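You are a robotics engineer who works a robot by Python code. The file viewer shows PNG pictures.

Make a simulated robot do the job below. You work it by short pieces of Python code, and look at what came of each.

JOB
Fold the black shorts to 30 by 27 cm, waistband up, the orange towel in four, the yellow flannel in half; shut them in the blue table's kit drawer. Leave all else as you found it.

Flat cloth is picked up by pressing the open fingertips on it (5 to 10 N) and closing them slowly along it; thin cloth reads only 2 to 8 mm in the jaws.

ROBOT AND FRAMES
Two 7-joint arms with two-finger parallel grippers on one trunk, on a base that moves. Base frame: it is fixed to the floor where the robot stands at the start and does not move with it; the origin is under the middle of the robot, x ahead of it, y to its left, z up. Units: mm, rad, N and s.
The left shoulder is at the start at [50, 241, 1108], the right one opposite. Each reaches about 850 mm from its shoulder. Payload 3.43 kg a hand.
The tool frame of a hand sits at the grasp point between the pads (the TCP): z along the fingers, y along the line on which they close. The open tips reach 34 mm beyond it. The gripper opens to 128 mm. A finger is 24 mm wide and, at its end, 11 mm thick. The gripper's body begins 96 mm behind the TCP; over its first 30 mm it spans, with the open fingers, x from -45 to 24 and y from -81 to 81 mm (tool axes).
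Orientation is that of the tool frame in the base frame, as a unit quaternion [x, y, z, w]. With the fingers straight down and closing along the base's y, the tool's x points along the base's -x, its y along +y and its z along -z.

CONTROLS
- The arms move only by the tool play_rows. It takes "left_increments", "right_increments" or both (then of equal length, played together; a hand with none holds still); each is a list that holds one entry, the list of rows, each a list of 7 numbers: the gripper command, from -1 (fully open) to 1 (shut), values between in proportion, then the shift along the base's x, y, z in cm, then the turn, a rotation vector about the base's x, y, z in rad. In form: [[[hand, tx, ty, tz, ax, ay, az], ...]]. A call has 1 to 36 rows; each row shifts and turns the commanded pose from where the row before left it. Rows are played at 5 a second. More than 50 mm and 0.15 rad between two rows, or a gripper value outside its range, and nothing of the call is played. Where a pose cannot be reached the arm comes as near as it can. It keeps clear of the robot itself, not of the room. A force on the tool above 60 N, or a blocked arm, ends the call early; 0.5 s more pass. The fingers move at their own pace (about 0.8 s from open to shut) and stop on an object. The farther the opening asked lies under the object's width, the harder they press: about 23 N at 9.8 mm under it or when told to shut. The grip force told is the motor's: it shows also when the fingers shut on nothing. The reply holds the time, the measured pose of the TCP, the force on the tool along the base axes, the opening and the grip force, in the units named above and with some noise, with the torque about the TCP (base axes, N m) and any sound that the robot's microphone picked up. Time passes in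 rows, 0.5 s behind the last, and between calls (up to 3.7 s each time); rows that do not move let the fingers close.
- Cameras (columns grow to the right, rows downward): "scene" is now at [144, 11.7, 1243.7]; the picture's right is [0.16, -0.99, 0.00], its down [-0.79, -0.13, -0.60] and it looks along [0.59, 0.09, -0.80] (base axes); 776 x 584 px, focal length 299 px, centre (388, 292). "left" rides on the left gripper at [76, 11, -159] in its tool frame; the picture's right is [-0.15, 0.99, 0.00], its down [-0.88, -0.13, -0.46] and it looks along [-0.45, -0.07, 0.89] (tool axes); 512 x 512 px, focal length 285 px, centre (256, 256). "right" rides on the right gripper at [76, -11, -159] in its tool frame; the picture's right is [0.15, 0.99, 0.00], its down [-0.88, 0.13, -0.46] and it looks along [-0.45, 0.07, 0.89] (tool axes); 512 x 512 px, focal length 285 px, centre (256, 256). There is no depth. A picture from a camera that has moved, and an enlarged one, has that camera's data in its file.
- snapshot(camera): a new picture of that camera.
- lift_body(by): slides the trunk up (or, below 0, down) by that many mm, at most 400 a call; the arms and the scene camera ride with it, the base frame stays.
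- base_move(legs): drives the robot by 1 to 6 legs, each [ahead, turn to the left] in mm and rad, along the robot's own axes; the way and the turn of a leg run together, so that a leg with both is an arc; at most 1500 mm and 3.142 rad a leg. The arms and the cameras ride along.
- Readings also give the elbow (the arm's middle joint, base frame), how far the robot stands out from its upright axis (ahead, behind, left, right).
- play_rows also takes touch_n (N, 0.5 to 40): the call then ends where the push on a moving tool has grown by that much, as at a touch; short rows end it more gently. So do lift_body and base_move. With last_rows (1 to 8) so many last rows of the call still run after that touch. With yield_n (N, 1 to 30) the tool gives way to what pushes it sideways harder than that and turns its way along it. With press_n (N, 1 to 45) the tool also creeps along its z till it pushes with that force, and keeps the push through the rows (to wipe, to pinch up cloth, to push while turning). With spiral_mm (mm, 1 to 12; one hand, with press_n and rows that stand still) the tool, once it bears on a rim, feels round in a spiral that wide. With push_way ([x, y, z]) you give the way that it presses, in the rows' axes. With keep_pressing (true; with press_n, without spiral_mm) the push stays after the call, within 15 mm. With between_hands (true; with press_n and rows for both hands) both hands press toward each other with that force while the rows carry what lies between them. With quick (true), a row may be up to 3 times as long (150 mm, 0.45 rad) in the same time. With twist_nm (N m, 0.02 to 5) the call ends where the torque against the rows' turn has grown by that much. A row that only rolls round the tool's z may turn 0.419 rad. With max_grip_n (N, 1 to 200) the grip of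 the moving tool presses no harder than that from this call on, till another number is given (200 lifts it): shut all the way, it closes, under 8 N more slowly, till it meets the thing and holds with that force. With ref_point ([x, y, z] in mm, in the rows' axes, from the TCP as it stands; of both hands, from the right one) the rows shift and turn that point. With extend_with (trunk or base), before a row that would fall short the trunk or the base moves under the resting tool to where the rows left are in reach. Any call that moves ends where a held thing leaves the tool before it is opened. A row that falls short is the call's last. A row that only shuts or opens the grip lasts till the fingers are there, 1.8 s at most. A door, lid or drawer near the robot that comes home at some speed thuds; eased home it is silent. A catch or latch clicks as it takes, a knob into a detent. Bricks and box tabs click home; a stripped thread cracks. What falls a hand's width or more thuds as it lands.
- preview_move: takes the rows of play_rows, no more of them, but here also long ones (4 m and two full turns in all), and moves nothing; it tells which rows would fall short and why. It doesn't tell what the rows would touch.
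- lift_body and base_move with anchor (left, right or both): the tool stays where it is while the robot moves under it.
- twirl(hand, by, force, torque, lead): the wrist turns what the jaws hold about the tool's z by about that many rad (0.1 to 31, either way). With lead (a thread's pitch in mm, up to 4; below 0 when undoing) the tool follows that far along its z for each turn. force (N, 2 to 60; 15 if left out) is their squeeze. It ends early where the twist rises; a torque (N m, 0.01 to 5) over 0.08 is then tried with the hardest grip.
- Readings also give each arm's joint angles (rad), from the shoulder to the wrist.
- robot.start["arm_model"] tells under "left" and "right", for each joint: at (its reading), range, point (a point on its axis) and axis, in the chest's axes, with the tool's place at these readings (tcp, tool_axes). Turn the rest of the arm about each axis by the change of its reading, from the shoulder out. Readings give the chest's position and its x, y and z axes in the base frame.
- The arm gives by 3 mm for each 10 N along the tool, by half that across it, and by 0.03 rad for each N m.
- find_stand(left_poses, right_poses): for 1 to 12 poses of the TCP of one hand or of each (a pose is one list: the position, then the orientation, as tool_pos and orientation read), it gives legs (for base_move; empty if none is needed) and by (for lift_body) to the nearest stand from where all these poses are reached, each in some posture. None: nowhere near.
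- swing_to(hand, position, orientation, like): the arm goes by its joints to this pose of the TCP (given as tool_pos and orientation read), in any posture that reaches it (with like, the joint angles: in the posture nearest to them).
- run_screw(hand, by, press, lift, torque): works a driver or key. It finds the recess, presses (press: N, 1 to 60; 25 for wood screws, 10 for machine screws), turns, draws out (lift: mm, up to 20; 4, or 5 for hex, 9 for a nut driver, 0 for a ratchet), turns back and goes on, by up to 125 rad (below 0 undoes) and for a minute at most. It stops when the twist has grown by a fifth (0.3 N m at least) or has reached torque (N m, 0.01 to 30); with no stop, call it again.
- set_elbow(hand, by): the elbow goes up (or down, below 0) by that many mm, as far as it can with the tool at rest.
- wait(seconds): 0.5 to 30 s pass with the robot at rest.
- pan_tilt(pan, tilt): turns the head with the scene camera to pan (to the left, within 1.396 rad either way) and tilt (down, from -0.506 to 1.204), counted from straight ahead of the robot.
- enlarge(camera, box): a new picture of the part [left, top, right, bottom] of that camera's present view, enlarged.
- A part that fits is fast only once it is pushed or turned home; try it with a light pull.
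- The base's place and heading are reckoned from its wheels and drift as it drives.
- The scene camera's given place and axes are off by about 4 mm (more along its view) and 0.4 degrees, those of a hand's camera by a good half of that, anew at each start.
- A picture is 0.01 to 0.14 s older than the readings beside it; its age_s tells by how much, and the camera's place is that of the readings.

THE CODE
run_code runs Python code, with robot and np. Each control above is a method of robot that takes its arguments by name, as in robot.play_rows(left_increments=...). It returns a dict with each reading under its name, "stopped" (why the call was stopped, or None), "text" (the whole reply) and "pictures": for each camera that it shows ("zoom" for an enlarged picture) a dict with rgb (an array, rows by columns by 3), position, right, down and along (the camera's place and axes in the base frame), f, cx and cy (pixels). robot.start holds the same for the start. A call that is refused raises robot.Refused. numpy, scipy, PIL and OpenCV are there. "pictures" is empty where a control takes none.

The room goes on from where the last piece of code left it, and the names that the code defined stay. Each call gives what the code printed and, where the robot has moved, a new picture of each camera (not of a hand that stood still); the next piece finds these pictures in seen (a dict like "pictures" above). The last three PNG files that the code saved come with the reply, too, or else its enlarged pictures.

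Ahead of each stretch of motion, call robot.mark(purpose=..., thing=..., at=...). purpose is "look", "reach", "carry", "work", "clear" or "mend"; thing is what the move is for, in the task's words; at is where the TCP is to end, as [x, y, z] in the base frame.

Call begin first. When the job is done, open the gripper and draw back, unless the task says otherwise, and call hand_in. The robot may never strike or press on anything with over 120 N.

Request:
begin()

```text
The code runs in /workdir/runs/start0.
t: 0.0
left_tool_pos: [465.2, 398.3, 949.7]
left_orientation: [0.001, 1.0, 0.001, -0.001]
left_ft_force: [0.0, 0.0, 0.0]
left_wrist_torque: [0.0, 0.0, 0.0]
left_width: 127.9
left_gripper_force: 0.1
left_joint angles: [-0.686, 2.201, 0.557, 1.614, 2.046, -1.344, 0.361]
left_elbow: [184.0, 486.0, 1245.0]
right_tool_pos: [372.3, 11.3, 1030.0]
right_orientation: [-0.001, 1.0, 0.0, 0.0]
right_ft_force: [0.0, 0.0, 0.0]
right_wrist_torque: [0.0, 0.0, 0.0]
right_width: 127.9
right_gripper_force: 0.1
right_joint angles: [1.951, 0.202, -1.487, 1.672, -1.18, 1.686, -1.635]
right_elbow: [335.0, -284.0, 1224.0]
trunk travel left (down, up): [-279.0, 122.0]
robot x, y, heading: [-0.2, 3.6, -0.002]
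stands out: [510.0, 280.0, 560.0, 340.0]
chest position: [-0.0, 0.0, 1107.8]
chest axes: [[1.0, 0.0, 0.0], [0.0, 1.0, 0.0], [0.0, 0.0, 1.0]]
head pan, tilt: [0.157, 0.925]
at 0 s; pictures: scene, right, left
```

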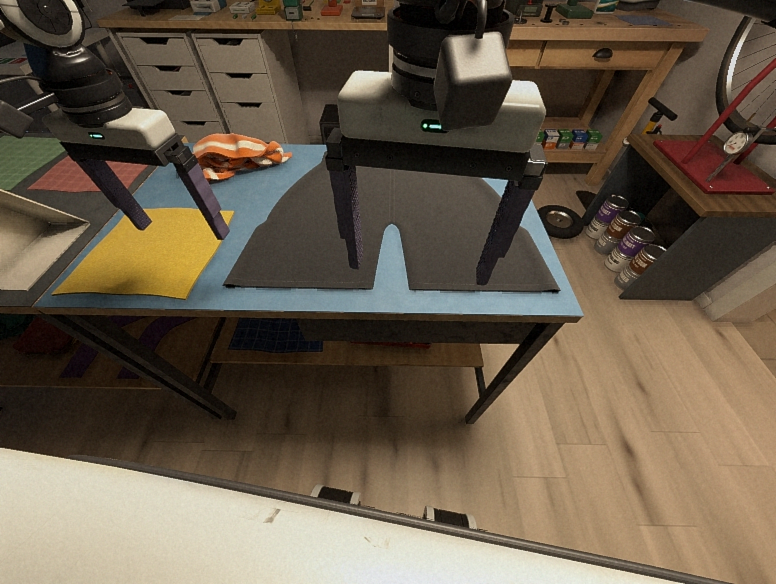

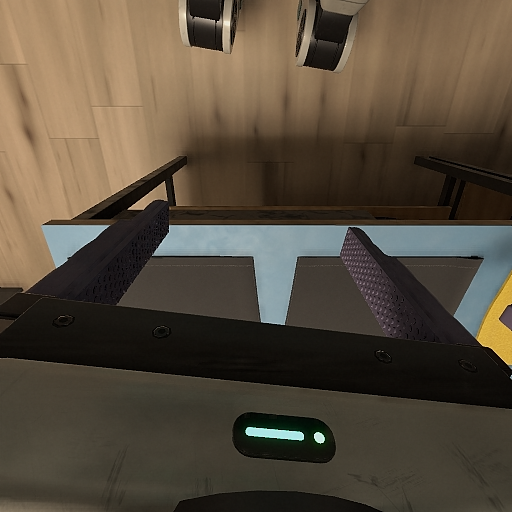

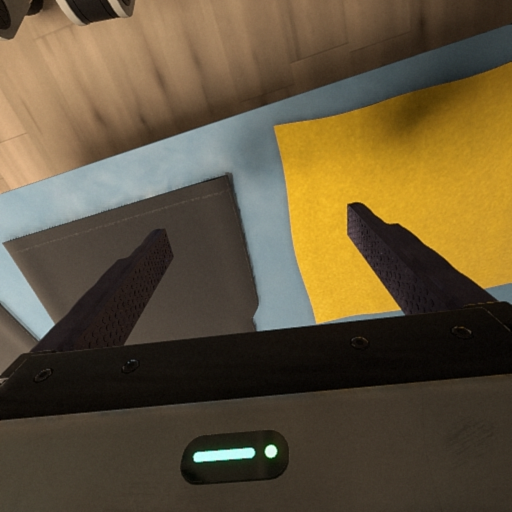

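```python
import json
from PIL import Image
print(robot.start.keys())
for k,v in robot.start.items():
    if k!='pictures' and k!='text': print(k, v)
for c,p in robot.start['pictures'].items():
    print(c,{k:(v if k!='rgb' else v.shape) for k,v in p.items()})
r=robot.enlarge(camera='scene',box=[150,110,350,260])
r=robot.enlarge(camera='scene',box=[200,130,600,430])
r=robot.enlarge(camera='scene',box=[0,130,300,430])
```

```text
dict_keys(['stopped', 'text', 't', 'left_tool_pos', 'left_orientation', 'left_ft_force', 'left_wrist_torque', 'left_width', 'left_gripper_force', 'left_joint angles', 'left_elbow', 'right_tool_pos', 'right_orientation', 'right_ft_force', 'right_wrist_torque', 'right_width', 'right_gripper_force', 'right_joint angles', 'right_elbow', 'trunk travel left (down, up)', 'robot x, y, heading', 'stands out', 'chest position', 'chest axes', 'head pan, tilt', 'pictures', 'arm_model'])
stopped None
t 0.0
left_tool_pos [465.2, 398.3, 949.7]
left_orientation [0.001, 1.0, 0.001, -0.001]
left_ft_force [0.0, 0.0, 0.0]
left_wrist_torque [0.0, 0.0, 0.0]
left_width 127.9
left_gripper_force 0.1
left_joint angles [-0.686, 2.201, 0.557, 1.614, 2.046, -1.344, 0.361]
left_elbow [184.0, 486.0, 1245.0]
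right_tool_pos [372.3, 11.3, 1030.0]
right_orientation [-0.001, 1.0, 0.0, 0.0]
right_ft_force [0.0, 0.0, 0.0]
right_wrist_torque [0.0, 0.0, 0.0]
right_width 127.9
right_gripper_force 0.1
right_joint angles [1.951, 0.202, -1.487, 1.672, -1.18, 1.686, -1.635]
right_elbow [335.0, -284.0, 1224.0]
trunk travel left (down, up) [-279.0, 122.0]
robot x, y, heading [-0.2, 3.6, -0.002]
stands out [510.0, 280.0, 560.0, 340.0]
chest position [-0.0, 0.0, 1107.8]
chest axes [[1.0, 0.0, 0.0], [0.0, 1.0, 0.0], [0.0, 0.0, 1.0]]
head pan, tilt [0.157, 0.925]
arm_model {'left': {'at': [-0.68591, 2.20034, 0.55641, 1.61373, 2.04553, -1.34425, 0.36111], 'range': [[-1.15192, 2.96706], [-0.40143, 2.56563], [-2.56563, 2.56563], [0.03491, 2.51327], [-2.86234, 2.86234], [-2.00713, 2.00713], [-3.00197, 3.00197]], 'point': [[50.0, 176.8, 0.0], [50.0, 241.2, 0.0], [84.7, 316.3, 42.4], [184.1, 485.5, 137.1], [279.8, 468.2, 124.2], [465.6, 397.8, 77.9], [465.5, 397.9, 22.9]], 'axis': [[0.0, -1.0, 0.0], [0.7739, 0.0, -0.6334], [-0.3729, -0.8083, -0.4556], [-0.0261, 0.4999, -0.8657], [-0.9106, 0.3453, 0.2269], [-0.3549, -0.9349, -0.0013], [0.0018, -0.002, 1.0]], 'slides': [False, False, False, False, False, False, False], 'tcp': [465.2, 398.3, -158.1], 'tool_axes': [[-1.0, 0.0016, 0.0018], [0.0016, 1.0, 0.002], [-0.0018, 0.002, -1.0]]}, 'right': {'at': [1.95163, 0.20298, -1.48615, 1.67115, -1.18054, 1.68651, -1.63555], 'range': [[-1.15192, 2.96706], [-0.40143, 2.56563], [-2.56563, 2.56563], [0.03491, 2.51327], [-2.86234, 2.86234], [-2.00713, 2.00713], [-3.00197, 3.00197]], 'point': [[50.0, -176.7, 0.0], [50.0, -241.1, 0.0], [134.6, -259.9, 33.9], [335.0, -284.1, 115.9], [359.5, -191.0, 134.6], [372.3, 11.2, 158.2], [372.3, 11.2, 103.2]], 'axis': [[0.0, -1.0, 0.0], [0.3717, 0.0, -0.9283], [0.9093, -0.2016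, 0.3641], [-0.3862, -0.0827, 0.9187], [0.0632, 0.9913, 0.1158], [-0.998, 0.0636, 0.0004], [-0.0003, 0.0005, -1.0]], 'slides': [False, False, False, False, False, False, False], 'tcp': [372.3, 11.3, -77.8], 'tool_axes': [[-1.0, -0.0011, 0.0003], [-0.0011, 1.0, 0.0005], [-0.0003, 0.0005, -1.0]]}}
scene {'position': array([ 144. ,   11.7, 1243.7]), 'right': array([ 0.1568, -0.9876,  0.    ]), 'down': array([-0.7885, -0.1252, -0.6022]), 'along': array([ 0.5948,  0.0944, -0.7983]), 'f': 298.8, 'cx': 388.0, 'cy': 292.0, 'age_s': 0.137, 'rgb': (584, 776, 3)}
right {'position': array([ 296.1,    0. , 1189.6]), 'right': array([-0.1476,  0.9891,  0.0017]), 'down': array([0.8811, 0.1307, 0.4546]), 'along': array([ 0.4494,  0.0686, -0.8906]), 'f': 284.9, 'cx': 256.0, 'cy': 256.0, 'age_s': 0.106, 'rgb': (512, 512, 3)}
left {'position': array([ 388.6,  410. , 1110.2]), 'right': array([0.1478, 0.989 , 0.0027]), 'down': array([ 0.8816, -0.133 ,  0.4527]), 'along': array([ 0.4481, -0.0646, -0.8917]), 'f': 284.9, 'cx': 256.0, 'cy': 256.0, 'age_s': 0.125, 'rgb': (512, 512, 3)}
at 0 s; pictures: 002_zoom.png, 003_zoom.png, 004_zoom.png
```

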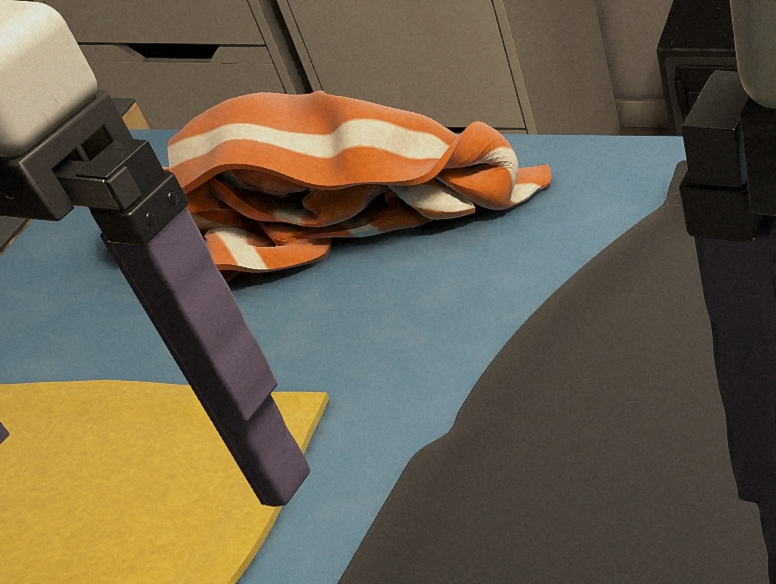

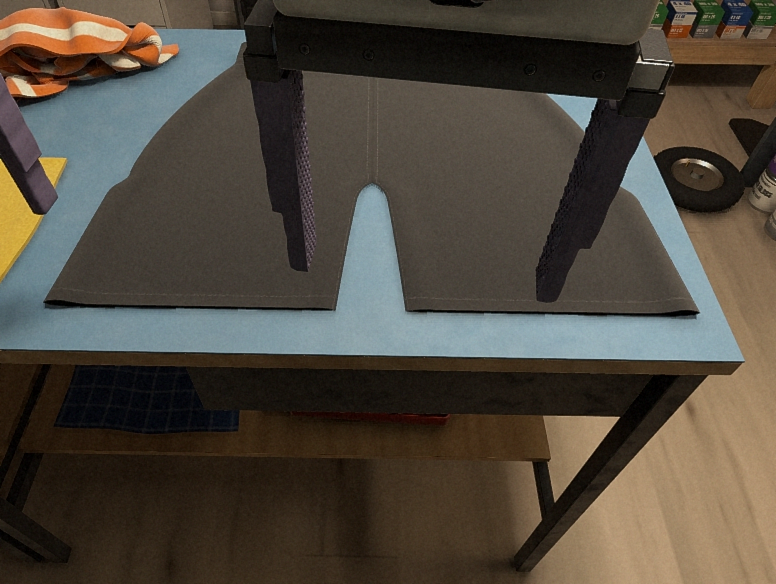

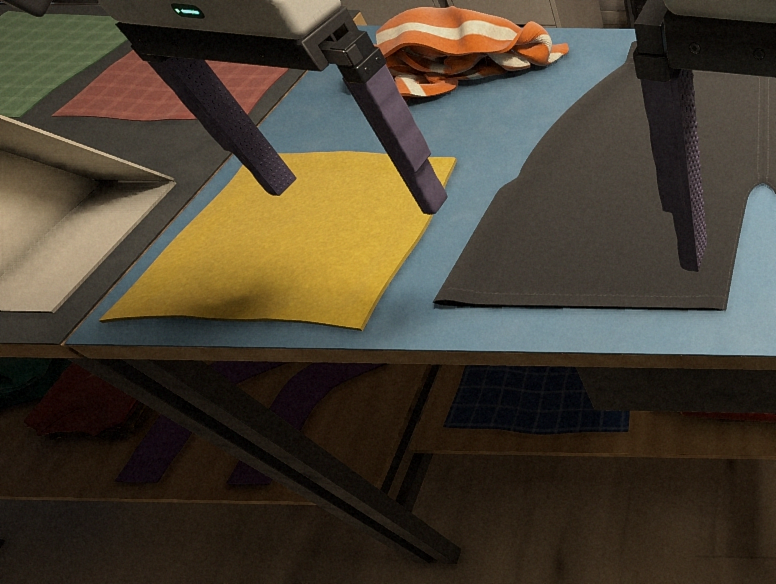

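```python
r=robot.enlarge(camera='scene',box=[280,290,600,400])
a=r['pictures']['zoom']['rgb']
def gam(a,g=0.55): return (255*(a/255.)**g).astype(np.uint8)
Image.fromarray(gam(a)).save('a.png')
r=robot.enlarge(camera='right',box=[30,140,280,300])
Image.fromarray(gam(r['pictures']['zoom']['rgb'])).save('b.png')
r=robot.enlarge(camera='right',box=[260,140,510,300])
Image.fromarray(gam(r['pictures']['zoom']['rgb'])).save('c.png')
```

```text
at 0 s; pictures: a.png, b.png, c.png
```

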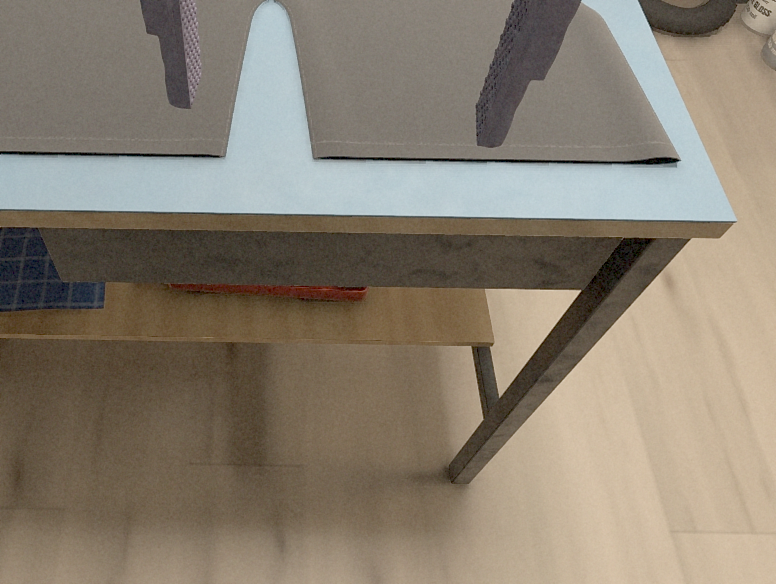

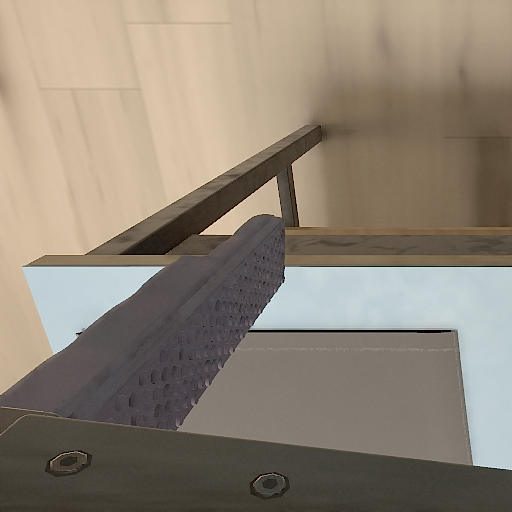

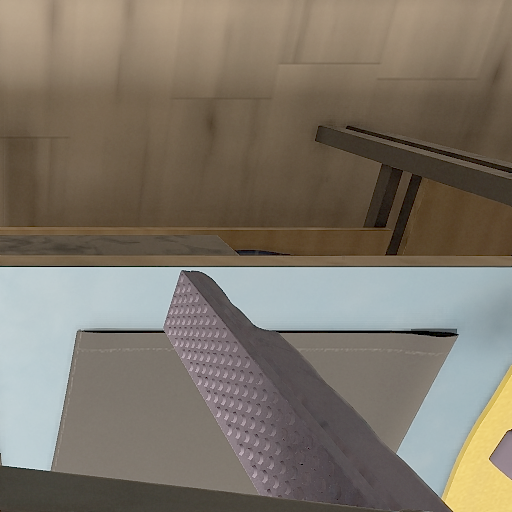

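```python
import cv2
from scipy.spatial.transform import Rotation as R
S0=robot.start['pictures']
def ray(p,u,v):
    d=np.array(p['along'])+(u-p['cx'])/p['f']*np.array(p['right'])+(v-p['cy'])/p['f']*np.array(p['down'])
    return np.array(p['position'],float),d/np.linalg.norm(d)
def onz(p,u,v,z):
    o,d=ray(p,u,v); return o+d*(z-o[2])/d[2]
def tri(*obs):
    A=np.zeros((3,3));b=np.zeros(3);L=[]
    for p,u,v in obs:
        o,d=ray(p,u,v);M=np.eye(3)-np.outer(d,d);A+=M;b+=M@o;L.append((o,M))
    x=np.linalg.solve(A,b)
    return x.round(1),[round(np.linalg.norm(M@(x-o)),1) for o,M in L]
def proj(p,X):
    d=np.array(X,float)-p['position'];z=d@p['along']
    return np.array([p['cx']+p['f']*(d@p['right'])/z,p['cy']+p['f']*(d@p['down'])/z])
s,rr,ll=S0['scene'],S0['right'],S0['left']
print('corner',tri((s,582,317),(rr,42,225)))
print('shorts inR',tri((s,409,290),(rr,253,257)))
print('shorts inL',tri((s,373,289),(rr,298,257),(ll,3,243)))
print('shorts outL',tri((s,223,285),(rr,484,258),(ll,231,175)))
print('flannel',tri((s,187,298),(ll,274,126)))
print('leg foot',tri((s,469,422),(rr,186,160)), onz(s,469,422,0))
print('leg foot',tri((s,233,417),(rr,415,161)), onz(s,233,417,0))
```

```text
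corner (array([ 506.6, -310.6,  759.1]), [np.float64(3.6), np.float64(3.6)])
shorts inR (array([513.8,  27.7, 763.1]), [np.float64(0.4), np.float64(0.4)])
shorts inL (array([481.9,  93.4, 799.6]), [np.float64(3.6), np.float64(2.9), np.float64(1.1)])
shorts outL (array([443.5, 376.1, 800.8]), [np.float64(1.8), np.float64(1.3), np.float64(1.1)])
flannel (array([404.1, 426.7, 798.9]), [np.float64(0.2), np.float64(0.2)])
leg foot (array([ 552. , -300.2, -226.5]), [np.float64(3.9), np.float64(3.9)]) [ 489.14651106 -255.49530004    0.        ]
leg foot (array([ 393.2,  763.8, -184.9]), [np.float64(1.8), np.float64(1.8)]) [361.42360732 668.15404661   0.        ]
at 0 s; pictures: none, as the robot has not moved
```

```python
def ortho(p,z,x0=300,x1=1200,y0=-400,y1=900,sc=1.0,grid=100,g=0.7,fn=None):
    # picture: up = +x, left=+y
    xs=np.arange(x1,x0,-1/sc); ys=np.arange(y1,y0,-1/sc)
    X,Y=np.meshgrid(xs,ys,indexing='ij')
    D=np.stack([X,Y,np.full_like(X,z)],-1)-p['position']
    Z=D@p['along']
    U=p['cx']+p['f']*(D@p['right'])/Z;V=p['cy']+p['f']*(D@p['down'])/Z
    U[Z<=0]=-10
    im=cv2.remap(gam(p['rgb'],g),(U-0.5).astype(np.float32),(V-0.5).astype(np.float32),cv2.INTER_CUBIC)
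    im=np.ascontiguousarray(im)
    if grid:
        for x in range(int(np.ceil(x0/grid))*grid,int(x1),grid):
            r_=int((x1-x)*sc);ov=im.copy();cv2.line(ov,(0,r_),(im.shape[1],r_),(255,255,255),1);im=cv2.addWeighted(ov,.3,im,.7,0);cv2.putText(im,str(x),(2,r_-2),0,0.4,(255,0,0),1)
        for y in range(int(np.ceil(y0/grid))*grid,int(y1),grid):
            c=int((y1-y)*sc);ov=im.copy();cv2.line(ov,(c,0),(c,im.shape[0]),(255,255,255),1);im=cv2.addWeighted(ov,.3,im,.7,0);cv2.putText(im,str(y),(c+2,12),0,0.4,(255,0,0),1)
    if fn: Image.fromarray(im).save(fn)
    return im
ortho(s,798,fn='a.png',x0=250,x1=1200,y0=-400,y1=1000,sc=0.9)
for uv in [(582,317),(35,306),(178,144),(322,144),(223,285),(373,289),(409,290),(559,291),(392,224),(52,293),(187,298),(235,211)]:
    print(uv,onz(s,*uv,798).round())
```

```text
(582, 317) [ 475. -281.  798.]
(35, 306) [345. 689. 798.]
(178, 144) [924. 770. 798.]
(322, 144) [991. 346. 798.]
(223, 285) [443. 377. 798.]
(373, 289) [479.  93. 798.]
(409, 290) [487.  26. 798.]
(559, 291) [ 529. -252.  798.]
(392, 224) [667.  86. 798.]
(52, 293) [376. 683. 798.]
(187, 298) [404. 428. 798.]
(235, 211) [655. 457. 798.]
at 0 s; pictures: a.png
```

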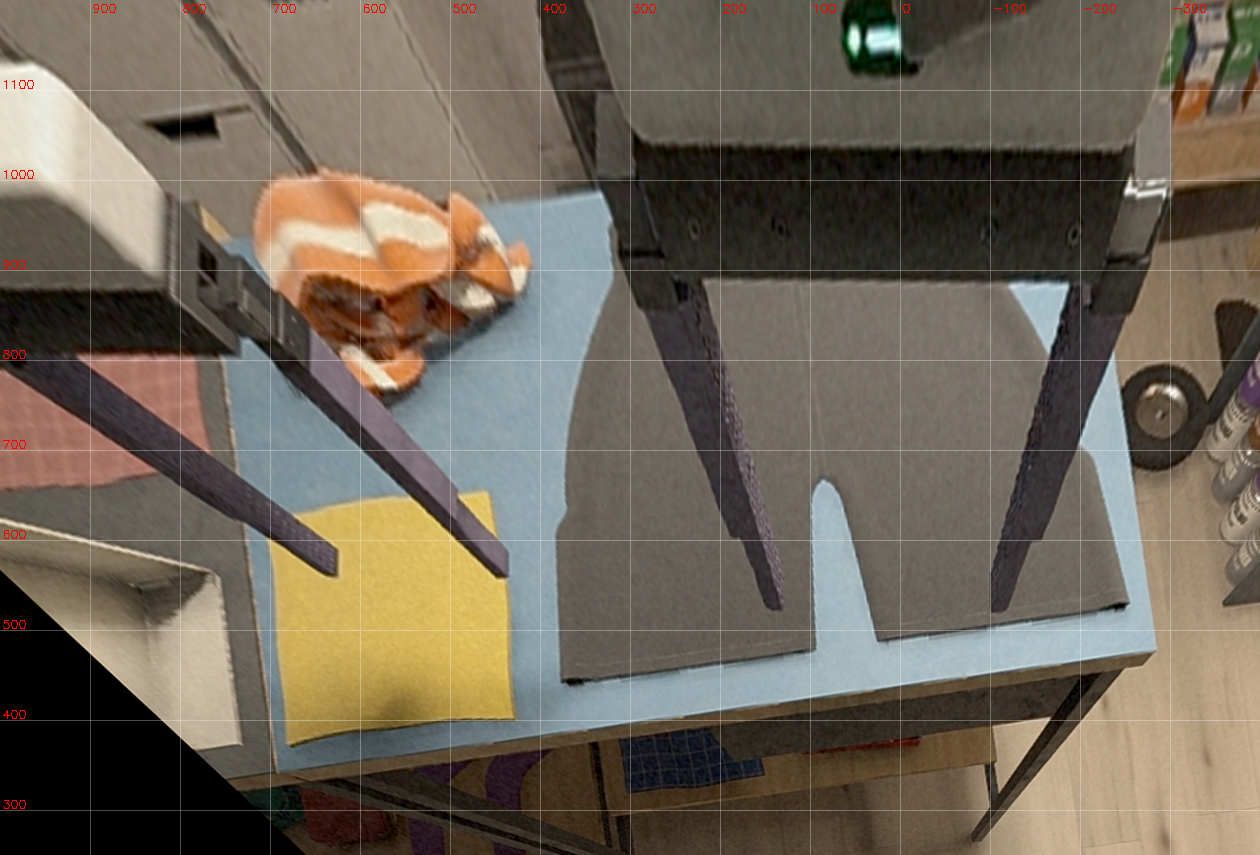

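```python
z1=robot.enlarge(camera='scene',box=[270,290,370,365])['pictures']['zoom']
z2=robot.enlarge(camera='right',box=[330,170,420,260])['pictures']['zoom']
z3=robot.enlarge(camera='right',box=[60,170,160,270])['pictures']['zoom']
Image.fromarray(gam(z1['rgb'],.45)).save('a.png');Image.fromarray(gam(z2['rgb'],.45)).save('b.png');Image.fromarray(gam(z3['rgb'],.45)).save('c.png')
for z in (z1,z2,z3): print({k:v for k,v in z.items() if k!='rgb'})
```

```text
{'position': array([ 144. ,   11.7, 1243.7]), 'right': array([ 0.1568, -0.9876,  0.    ]), 'down': array([-0.7885, -0.1252, -0.6022]), 'along': array([ 0.5948,  0.0944, -0.7983]), 'f': 2318.8, 'cx': 915.7, 'cy': 16.5, 'age_s': 0.137}
{'position': array([ 296.1,    0. , 1189.6]), 'right': array([-0.1476,  0.9891,  0.0017]), 'down': array([0.8811, 0.1307, 0.4546]), 'along': array([ 0.4494,  0.0686, -0.8906]), 'f': 1620.7, 'cx': -421.0, 'cy': 489.2, 'age_s': 0.106}
{'position': array([ 296.1,    0. , 1189.6]), 'right': array([-0.1476,  0.9891,  0.0017]), 'down': array([0.8811, 0.1307, 0.4546]), 'along': array([ 0.4494,  0.0686, -0.8906]), 'f': 1458.6, 'cx': 1003.5, 'cy': 440.3, 'age_s': 0.106}
at 0 s; pictures: a.png, b.png, c.png
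```

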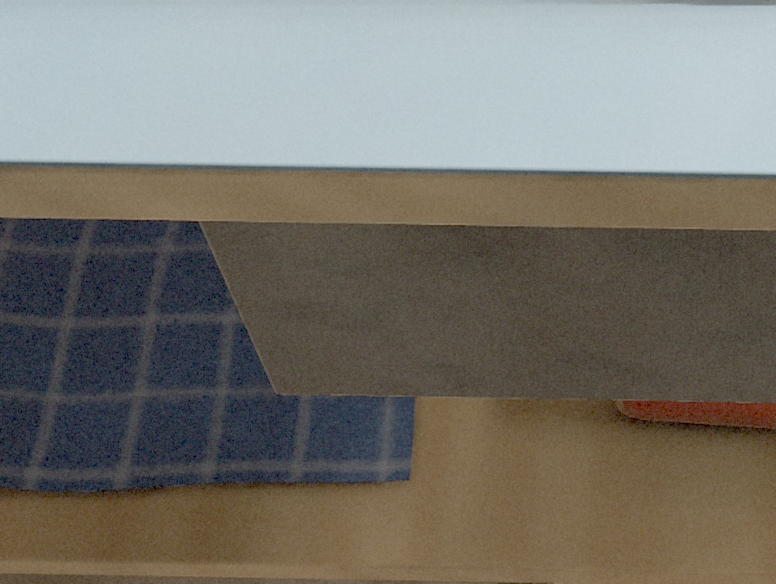

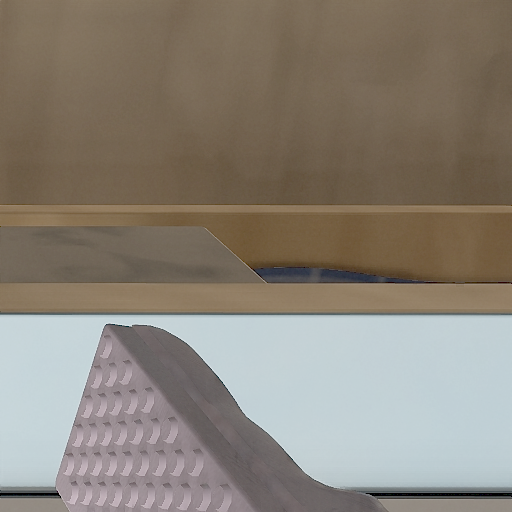

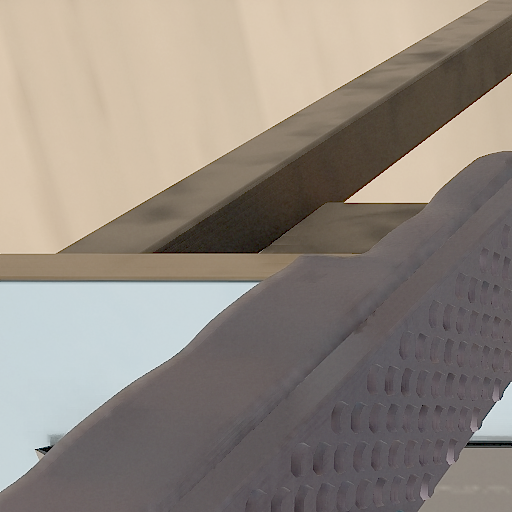

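```python
print(tri((z1,276,393),(z2,205,227)))
def hires(cam,box,n=(2,2)):
    # mosaic of enlarged tiles as list
    l,t,r_,b=box;out=[]
    for i in range(n[0]):
        for j in range(n[1]):
            bx=[l+(r_-l)*i/n[0],t+(b-t)*j/n[1],l+(r_-l)*(i+1)/n[0],t+(b-t)*(j+1)/n[1]]
            out.append(robot.enlarge(camera=cam,box=[int(round(v)) for v in bx])['pictures']['zoom'])
    return out
def orthoN(ps,z,x0=300,x1=1200,y0=-400,y1=900,sc=1.0,grid=100,g=0.7,fn=None,T=None):
    xs=np.arange(x1,x0,-1/sc); ys=np.arange(y1,y0,-1/sc)
    X,Y=np.meshgrid(xs,ys,indexing='ij')
    if T is not None:
        (ox,oy),th=T; X,Y=ox+X*np.cos(th)-Y*np.sin(th),oy+X*np.sin(th)+Y*np.cos(th)
    im=np.zeros(X.shape+(3,),np.uint8)
    for p in ps:
        D=np.stack([X,Y,np.full_like(X,z)],-1)-p['position']
        Z=D@p['along']
        U=p['cx']+p['f']*(D@p['right'])/Z;V=p['cy']+p['f']*(D@p['down'])/Z
        h,w=p['rgb'].shape[:2]
        ok=(Z>0)&(U>=0)&(U<=w)&(V>=0)&(V<=h)
        src=cv2.GaussianBlur(gam(p['rgb'],g),(0,0),0.7)
        t=cv2.remap(src,(U-0.5).astype(np.float32),(V-0.5).astype(np.float32),cv2.INTER_LINEAR,borderMode=cv2.BORDER_REPLICATE)
        im[ok]=t[ok]
    if grid:
        ov=im.copy()
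        for x in range(int(np.ceil(x0/grid))*grid,int(x1),grid):
            r_=int((x1-x)*sc);cv2.line(ov,(0,r_),(im.shape[1],r_),(255,255,255),1)
        for y in range(int(np.ceil(y0/grid))*grid,int(y1),grid):
            c=int((y1-y)*sc);cv2.line(ov,(c,0),(c,im.shape[0]),(255,255,255),1)
        im=cv2.addWeighted(ov,.25,im,.75,0)
        for x in range(int(np.ceil(x0/grid))*grid,int(x1),grid): cv2.putText(im,str(x),(2,int((x1-x)*sc)-2),0,0.4,(255,0,0),1)
        for y in range(int(np.ceil(y0/grid))*grid,int(y1),grid): cv2.putText(im,str(y),(int((y1-y)*sc)+2,12),0,0.4,(255,0,0),1)
    if fn: Image.fromarray(im).save(fn)
    return im
# right end of box: plane of its near face
o,d=ray(z3,328,203); 
for zz in (600,620,640,660): print(zz,onz(z3,328,203,zz).round(),onz(z1,276,393,zz).round(),onz(z2,205,227,zz).round())
z4=robot.enlarge(camera='scene',box=[480,130,640,330])['pictures']['zoom']
Image.fromarray(gam(z4['rgb'],.55)).save('a.png')
z5=robot.enlarge(camera='right',box=[0,190,130,330])['pictures']['zoom']
Image.fromarray(gam(z5['rgb'],.55)).save('b.png')
```

```text
(array([448.5, 261.6, 600.4]), [np.float64(1.0), np.float64(1.0)])
600 [ 525. -251.  600.] [448. 261. 600.] [449. 263. 600.]
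620 [ 517. -242.  620.] [439. 253. 620.] [444. 254. 620.]
640 [ 509. -234.  640.] [429. 245. 640.] [439. 245. 640.]
660 [ 502. -225.  660.] [420. 237. 660.] [433. 236. 660.]
at 0 s; pictures: a.png, b.png
```

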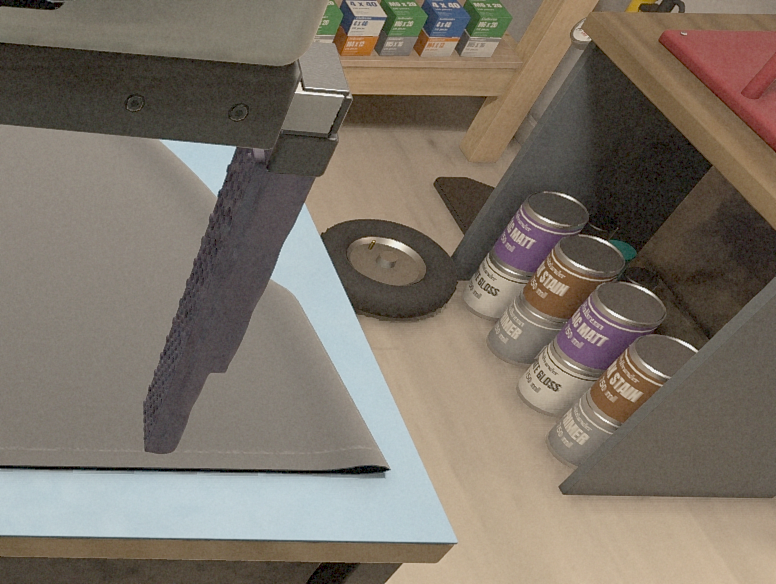

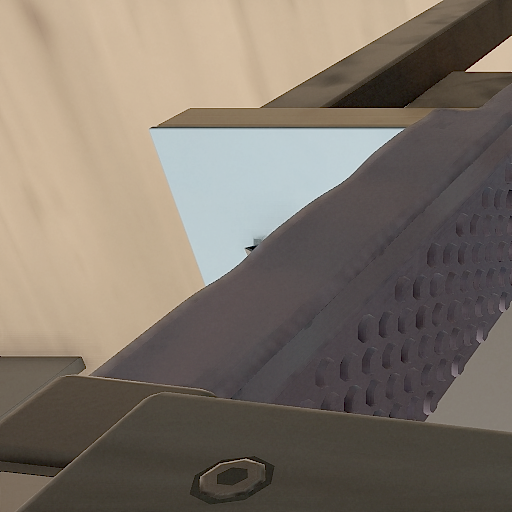

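```python
ST=dict(robot.start)
def upd(r):
    global ST
    for k,v in r.items():
        if k not in('pictures',): ST[k]=v
    return r
def pose(h): return np.array(ST[h+'_tool_pos'],float),R.from_quat(ST[h+'_orientation'])
R0=R.from_quat([0,1,0,0])
def ori(yaw=0,tilt=0,tdir=0):
    # fingers down, closing along y turned by yaw; then fingers lean by tilt toward azimuth tdir (deg)
    a=np.radians(tdir); ax=np.array([np.sin(a),-np.cos(a),0])
    return R.from_rotvec(ax*np.radians(tilt))*R.from_euler('z',yaw,degrees=True)*R0
print(ori(0,30,0).apply([0,0,1]),ori(0,30,90).apply([0,0,1]))
def longrows(h,poses,g=-1):
    p,q=pose(h);rows=[]
    for P,Q in poses:
        P=np.array(P,float)
        rows.append([g,*((P-p)/10),*(Q*q.inv()).as_rotvec()]);p,q=P,Q
    return [[float(x) for x in r_] for r_ in rows]
def prev(L=None,Rr=None):
    kw={}
    if L: kw['left_increments']=[longrows('left',L)]
    if Rr: kw['right_increments']=[longrows('right',Rr)]
    return robot.preview_move(**kw)
r=prev(L=[((600,300,950),ori()),((710,175,835),ori(0,25,0)),((710,0,980),ori(0,30,-20)),((710,-175,850),ori(0,48,-35))],
       Rr=[((330,150,950),ori(45)),((275,290,835),ori(90,0,0)),((275,0,1050),ori(90)),((275,-290,850),ori(90))])
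print(r)
```

```text
[ 0.5        0.        -0.8660254] [ 3.06161700e-17  5.00000000e-01 -8.66025404e-01]
{'stopped': None, 'text': "left hand would fall short: row 1, 2, 3, 4 (row 1: joint 1, 2 at its end (1 is at the shoulder); short by 15.0 mm and 0.0 rad; no clear posture reaches the last pose from here; it does with the base 300.0 mm ahead and 0.0 to the left; with extend_with the robot looks for a place from which the rows are in reach)\nright hand would fall short: row 2, 3, 4 (row 2: the arm would meet the robot's body; short by 160.0 mm and 0.663 rad; another posture of the arm reaches the last pose; with extend_with the robot looks for a place from which the rows are in reach)", 'left hand would fall short': 'row 1, 2, 3, 4 (row 1: joint 1, 2 at its end (1 is at the shoulder); short by 15.0 mm and 0.0 rad; no clear posture reaches the last pose from here; it does with the base 300.0 mm ahead and 0.0 to the left; with extend_with the robot looks for a place from which the rows are in reach)', 'right hand would fall short': "row 2, 3, 4 (row 2: the arm would meet the robot's body; short by 160.0 mm and 0.663 rad; another posture of the arm reaches the last pose; with extend_with the robot looks for a place from which the rows are in reach)", 'pictures': {}}
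at 0 s; pictures: scene
```

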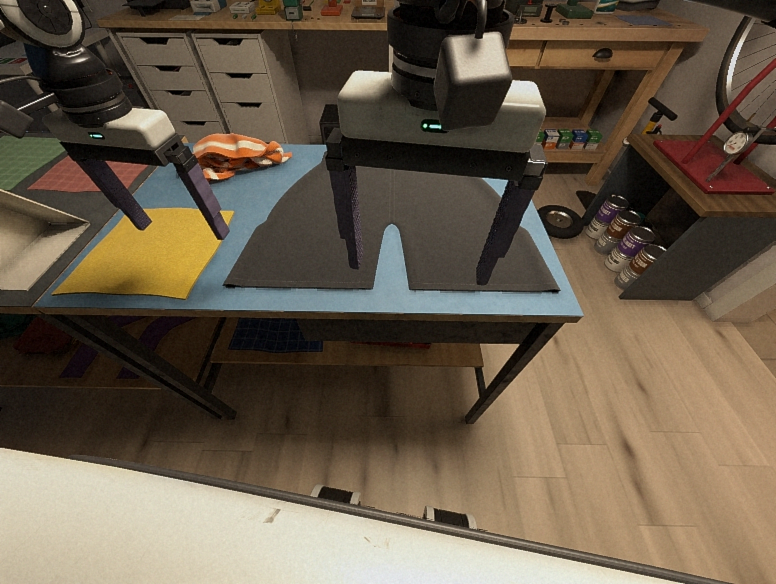

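```python
AM=robot.start['arm_model']
from scipy.optimize import least_squares
def rod(a,t):
    K=np.array([[0,-a[2],a[1]],[a[2],0,-a[0]],[-a[1],a[0],0]]);return np.eye(3)+np.sin(t)*K+(1-np.cos(t))*K@K
MD={h:dict(at=np.array(AM[h]['at']),P=np.array(AM[h]['point']),A=np.array(AM[h]['axis'])/np.linalg.norm(AM[h]['axis'],axis=1)[:,None],tcp=np.array(AM[h]['tcp']),T=np.array(AM[h]['tool_axes']).T,rg=np.array(AM[h]['range'])) for h in('left','right')}
def fk(h,q):
    m=MD[h];Rm=np.eye(3);t=np.zeros(3);pts=[];axs=[]
    for i in range(7):
        pts.append(Rm@m['P'][i]+t);axs.append(Rm@m['A'][i])
        Ri=rod(m['A'][i],q[i]-m['at'][i]);ti=m['P'][i]-Ri@m['P'][i]
        t=Rm@ti+t;Rm=Rm@Ri
    return Rm@m['tcp']+t,Rm@m['T'],np.array(pts),np.array(axs)
for h in MD:
    p,T,pts,ax=fk(h,np.zeros(7));print(h,p.round(),T.round(2),pts.round(),ax.round(2),sep='\n')
def ik(h,P,Q,q0,w=0.0,qn=None,it=60):
    m=MD[h];q=np.array(q0,float);Qm=Q.as_matrix();lo,hi=m['rg'][:,0]+.03,m['rg'][:,1]-.03
    for k in range(it):
        p,T,pts,ax=fk(h,q)
        e=np.r_[(P-p)/300,R.from_matrix(Qm@T.T).as_rotvec()]
        if np.linalg.norm(e)<1e-4:break
        J=np.r_[np.cross(ax,p-pts).T/300,ax.T]
        for _ in range(3):
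            dq=J.T@np.linalg.solve(J@J.T+2e-3*np.eye(6),e)
            bad=((q<=lo+1e-6)&(dq<0))|((q>=hi-1e-6)&(dq>0))
            if not bad.any():break
            J=J.copy();J[:,bad]=0
        n=np.abs(dq).max()
        if n>.4:dq*=.4/n
        q=np.clip(q+dq,lo,hi)
    return q,np.linalg.norm(e[:3])*300,np.linalg.norm(e[3:]),pts
print(robot.find_stand(left_poses=[[600,300,950,*ori().as_quat()]]))
```

```text
left
[  50.  241. -846.]
[[-1.  0. -0.]
 [ 0.  1. -0.]
 [ 0. -0. -1.]]
[[  50.  177.    0.]
 [  50.  241.    0.]
 [  50.  241.  -93.]
 [  70.  241. -310.]
 [  50.  241. -406.]
 [  50.  241. -610.]
 [  50.  241. -665.]]
[[ 0. -1.  0.]
 [ 1.  0.  0.]
 [-0.  0.  1.]
 [-0. -1.  0.]
 [-0.  0.  1.]
 [-0. -1.  0.]
 [ 0.  0.  1.]]
right
[  50. -241. -846.]
[[-1.  0. -0.]
 [ 0.  1.  0.]
 [ 0.  0. -1.]]
[[  50. -177.    0.]
 [  50. -241.    0.]
 [  50. -241.  -93.]
 [  70. -241. -310.]
 [  50. -241. -406.]
 [  50. -241. -610.]
 [  50. -241. -665.]]
[[ 0. -1.  0.]
 [-1.  0. -0.]
 [ 0. -0. -1.]
 [ 0. -1.  0.]
 [ 0. -0. -1.]
 [ 0. -1. -0.]
 [-0.  0. -1.]]
{'stopped': None, 'text': 'legs: [[75.0, 0.0]]\nby: 0.0', 'legs': [[75.0, 0.0]], 'by': 0.0, 'pictures': {}}
at 0 s; pictures: scene
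```

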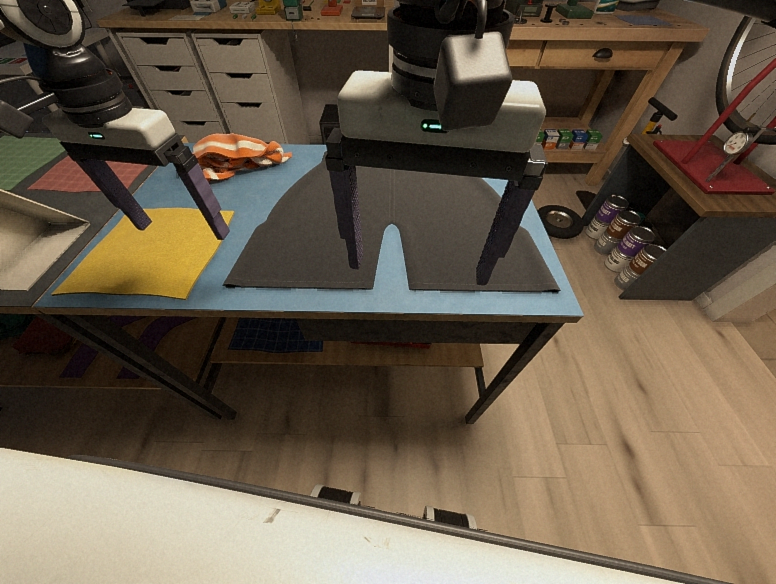

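```python
import time
def fs(L=None,Rr=None):
    kw={}
    if L: kw['left_poses']=[[*map(float,P),*map(float,Q.as_quat())] for P,Q in L]
    if Rr: kw['right_poses']=[[*map(float,P),*map(float,Q.as_quat())] for P,Q in Rr]
    r=robot.find_stand(**kw);return r.get('legs'),r.get('by')
t0=time.time()
for x,y in[(275,290),(330,290),(275,200)]:
    for yaw,tilt,td in[(90,0,90),(0,0,90),(90,25,90),(90,45,90),(90,30,130)]:
        print((x,y),(yaw,tilt,td),fs(Rr=[((x,y,835),ori(yaw,tilt,td))]),round(time.time()-t0,1))
```

```text
(275, 290) (90, 0, 90) ([[0.0, -1.571], [-150.0, 0.0], [0.0, 1.571]], 0.0) 0.1
(275, 290) (0, 0, 90) ([[0.0, -1.571], [-150.0, 0.0], [0.0, 1.571]], 0.0) 0.3
(275, 290) (90, 25, 90) ([[0.0, -1.571], [-75.0, 0.0], [0.0, 1.571]], 0.0) 0.4
(275, 290) (90, 45, 90) ([], 0.0) 0.5
(275, 290) (90, 30, 130) ([[0.0, -1.571], [-75.0, 0.0], [0.0, 1.571]], 0.0) 0.6
(330, 290) (90, 0, 90) ([[0.0, -1.571], [-150.0, 0.0], [0.0, 1.571]], 0.0) 0.6
(330, 290) (0, 0, 90) ([[0.0, -1.571], [-150.0, 0.0], [0.0, 1.571]], 0.0) 0.7
(330, 290) (90, 25, 90) ([[0.0, -1.571], [-75.0, 0.0], [0.0, 1.571]], 0.0) 0.8
(330, 290) (90, 45, 90) ([], 0.0) 0.8
(330, 290) (90, 30, 130) ([[0.0, 0.785], [106.1, 0.0], [0.0, -0.785]], 0.0) 0.9
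(275, 200) (90, 0, 90) ([[0.0, -1.571], [-75.0, 0.0], [0.0, 1.571]], 0.0) 1.0
(275, 200) (0, 0, 90) ([[0.0, -1.571], [-75.0, 0.0], [0.0, 1.571]], 0.0) 1.1
(275, 200) (90, 25, 90) ([], 0.0) 1.1
(275, 200) (90, 45, 90) ([], 0.0) 1.2
(275, 200) (90, 30, 130) ([], 0.0) 1.3
at 0 s; pictures: scene
```

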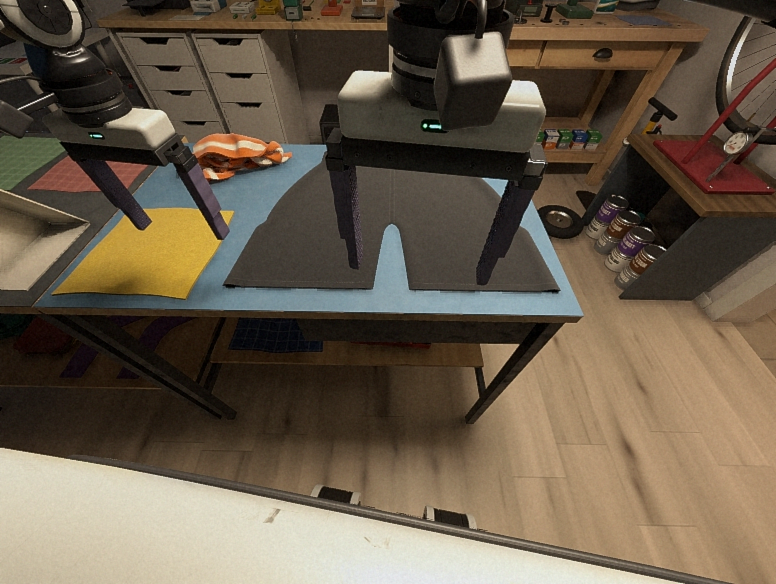

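```python
def feas(h,P,Q):
    l,b=fs(L=[(P,Q)]) if h=='left' else fs(Rr=[(P,Q)])
    return l==[] and b==0
for z in (650,750,800,850,900,950,1000,1100):
    out=[]
    for x in range(240,40,-20):
        ok=any(feas('right',(x,0,z),ori(yaw,tl,td)) for yaw,tl,td in[(0,90,130),(90,90,130),(40,90,130),(130,90,130),(0,60,150),(60,60,150),(150,60,150)])
        out.append((x,int(ok)))
        if not ok:break
    print(z,out)
```

```text
650 [(240, 0)]
750 [(240, 1), (220, 1), (200, 1), (180, 1), (160, 1), (140, 1), (120, 0)]
800 [(240, 1), (220, 1), (200, 1), (180, 1), (160, 1), (140, 0)]
850 [(240, 1), (220, 1), (200, 1), (180, 1), (160, 1), (140, 0)]
900 [(240, 1), (220, 1), (200, 1), (180, 1), (160, 0)]
950 [(240, 1), (220, 1), (200, 1), (180, 1), (160, 0)]
1000 [(240, 1), (220, 1), (200, 1), (180, 1), (160, 1), (140, 1), (120, 0)]
1100 [(240, 1), (220, 1), (200, 1), (180, 1), (160, 0)]
at 0 s; pictures: scene
```

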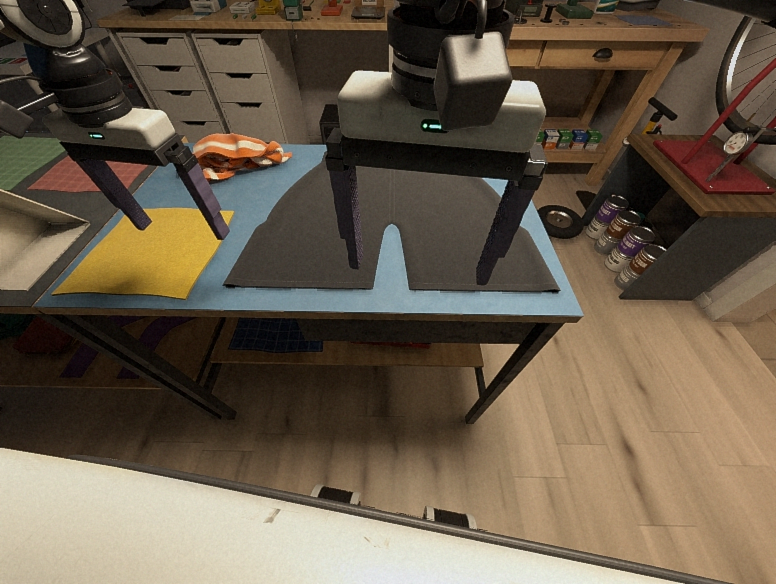

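```python
a=robot.enlarge(camera='right',box=[140,0,400,130])['pictures']['zoom'];Image.fromarray(gam(a['rgb'])).save('a.png');za=a
b=robot.enlarge(camera='left',box=[0,0,170,110])['pictures']['zoom'];Image.fromarray(gam(b['rgb'])).save('b.png');zb=b
c=robot.enlarge(camera='scene',box=[280,440,520,584])['pictures']['zoom'];Image.fromarray(gam(c['rgb'])).save('c.png');zc=c
for uv in [(335,488),(450,512),(620,298),(560,222),(715,320)]:print(uv,onz(s,*uv,60).round(),onz(s,*uv,0).round())
for uv in [(207,50),(325,70)]:print(uv,onz(rr,*uv,60).round())
```

```text
(335, 488) [193. 198.  60.] [196. 207.   0.]
(450, 512) [ 189. -182.   60.] [ 191. -191.    0.]
(620, 298) [1167. -974.   60.] [ 1219. -1024.     0.]
(560, 222) [1711. -789.   60.] [1790. -830.    0.]
(715, 320) [ 1103. -1371.    60.] [ 1152. -1441.     0.]
(207, 50) [ 146. -182.   60.]
(325, 70) [142. 212.  60.]
at 0 s; pictures: a.png, b.png, c.png
```

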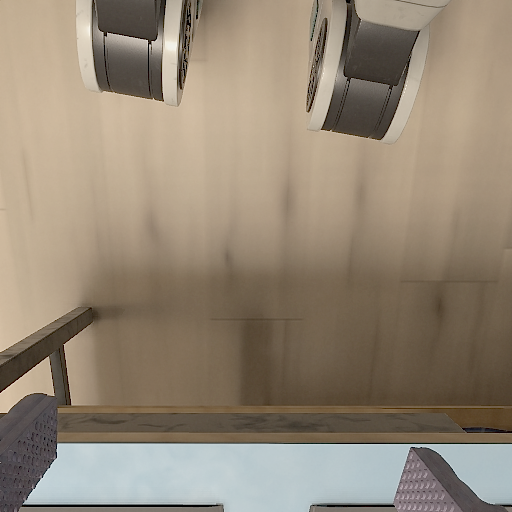

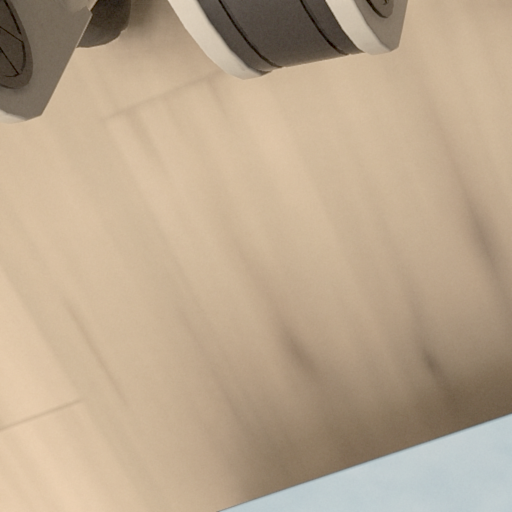

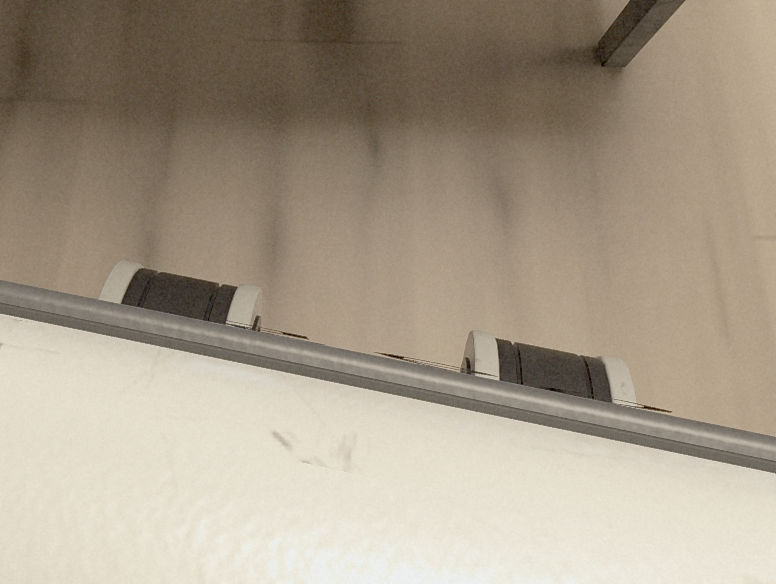

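```python
for z in (770,810):
  for az in (-20,-40,-60,-90):
    out=[]
    for rad in range(280,80,-15):
        P=(rad*np.cos(np.radians(az)),rad*np.sin(np.radians(az)),z)
        ok=any(feas('right',P,ori(az+yaw,tl,az+td)) for yaw,tl,td in[(90,90,180),(-90,90,180),(90,70,180),(-90,70,180),(45,90,135),(-135,90,135),(135,90,225),(-45,90,225)])
        if not ok:break
        out.append(rad)
    print(z,az,out[-1:] )
```

```text
770 -20 [145]
770 -40 [160]
770 -60 [235]
770 -90 [220]
810 -20 [175]
810 -40 [205]
810 -60 [235]
810 -90 [205]
at 0 s; pictures: scene
```

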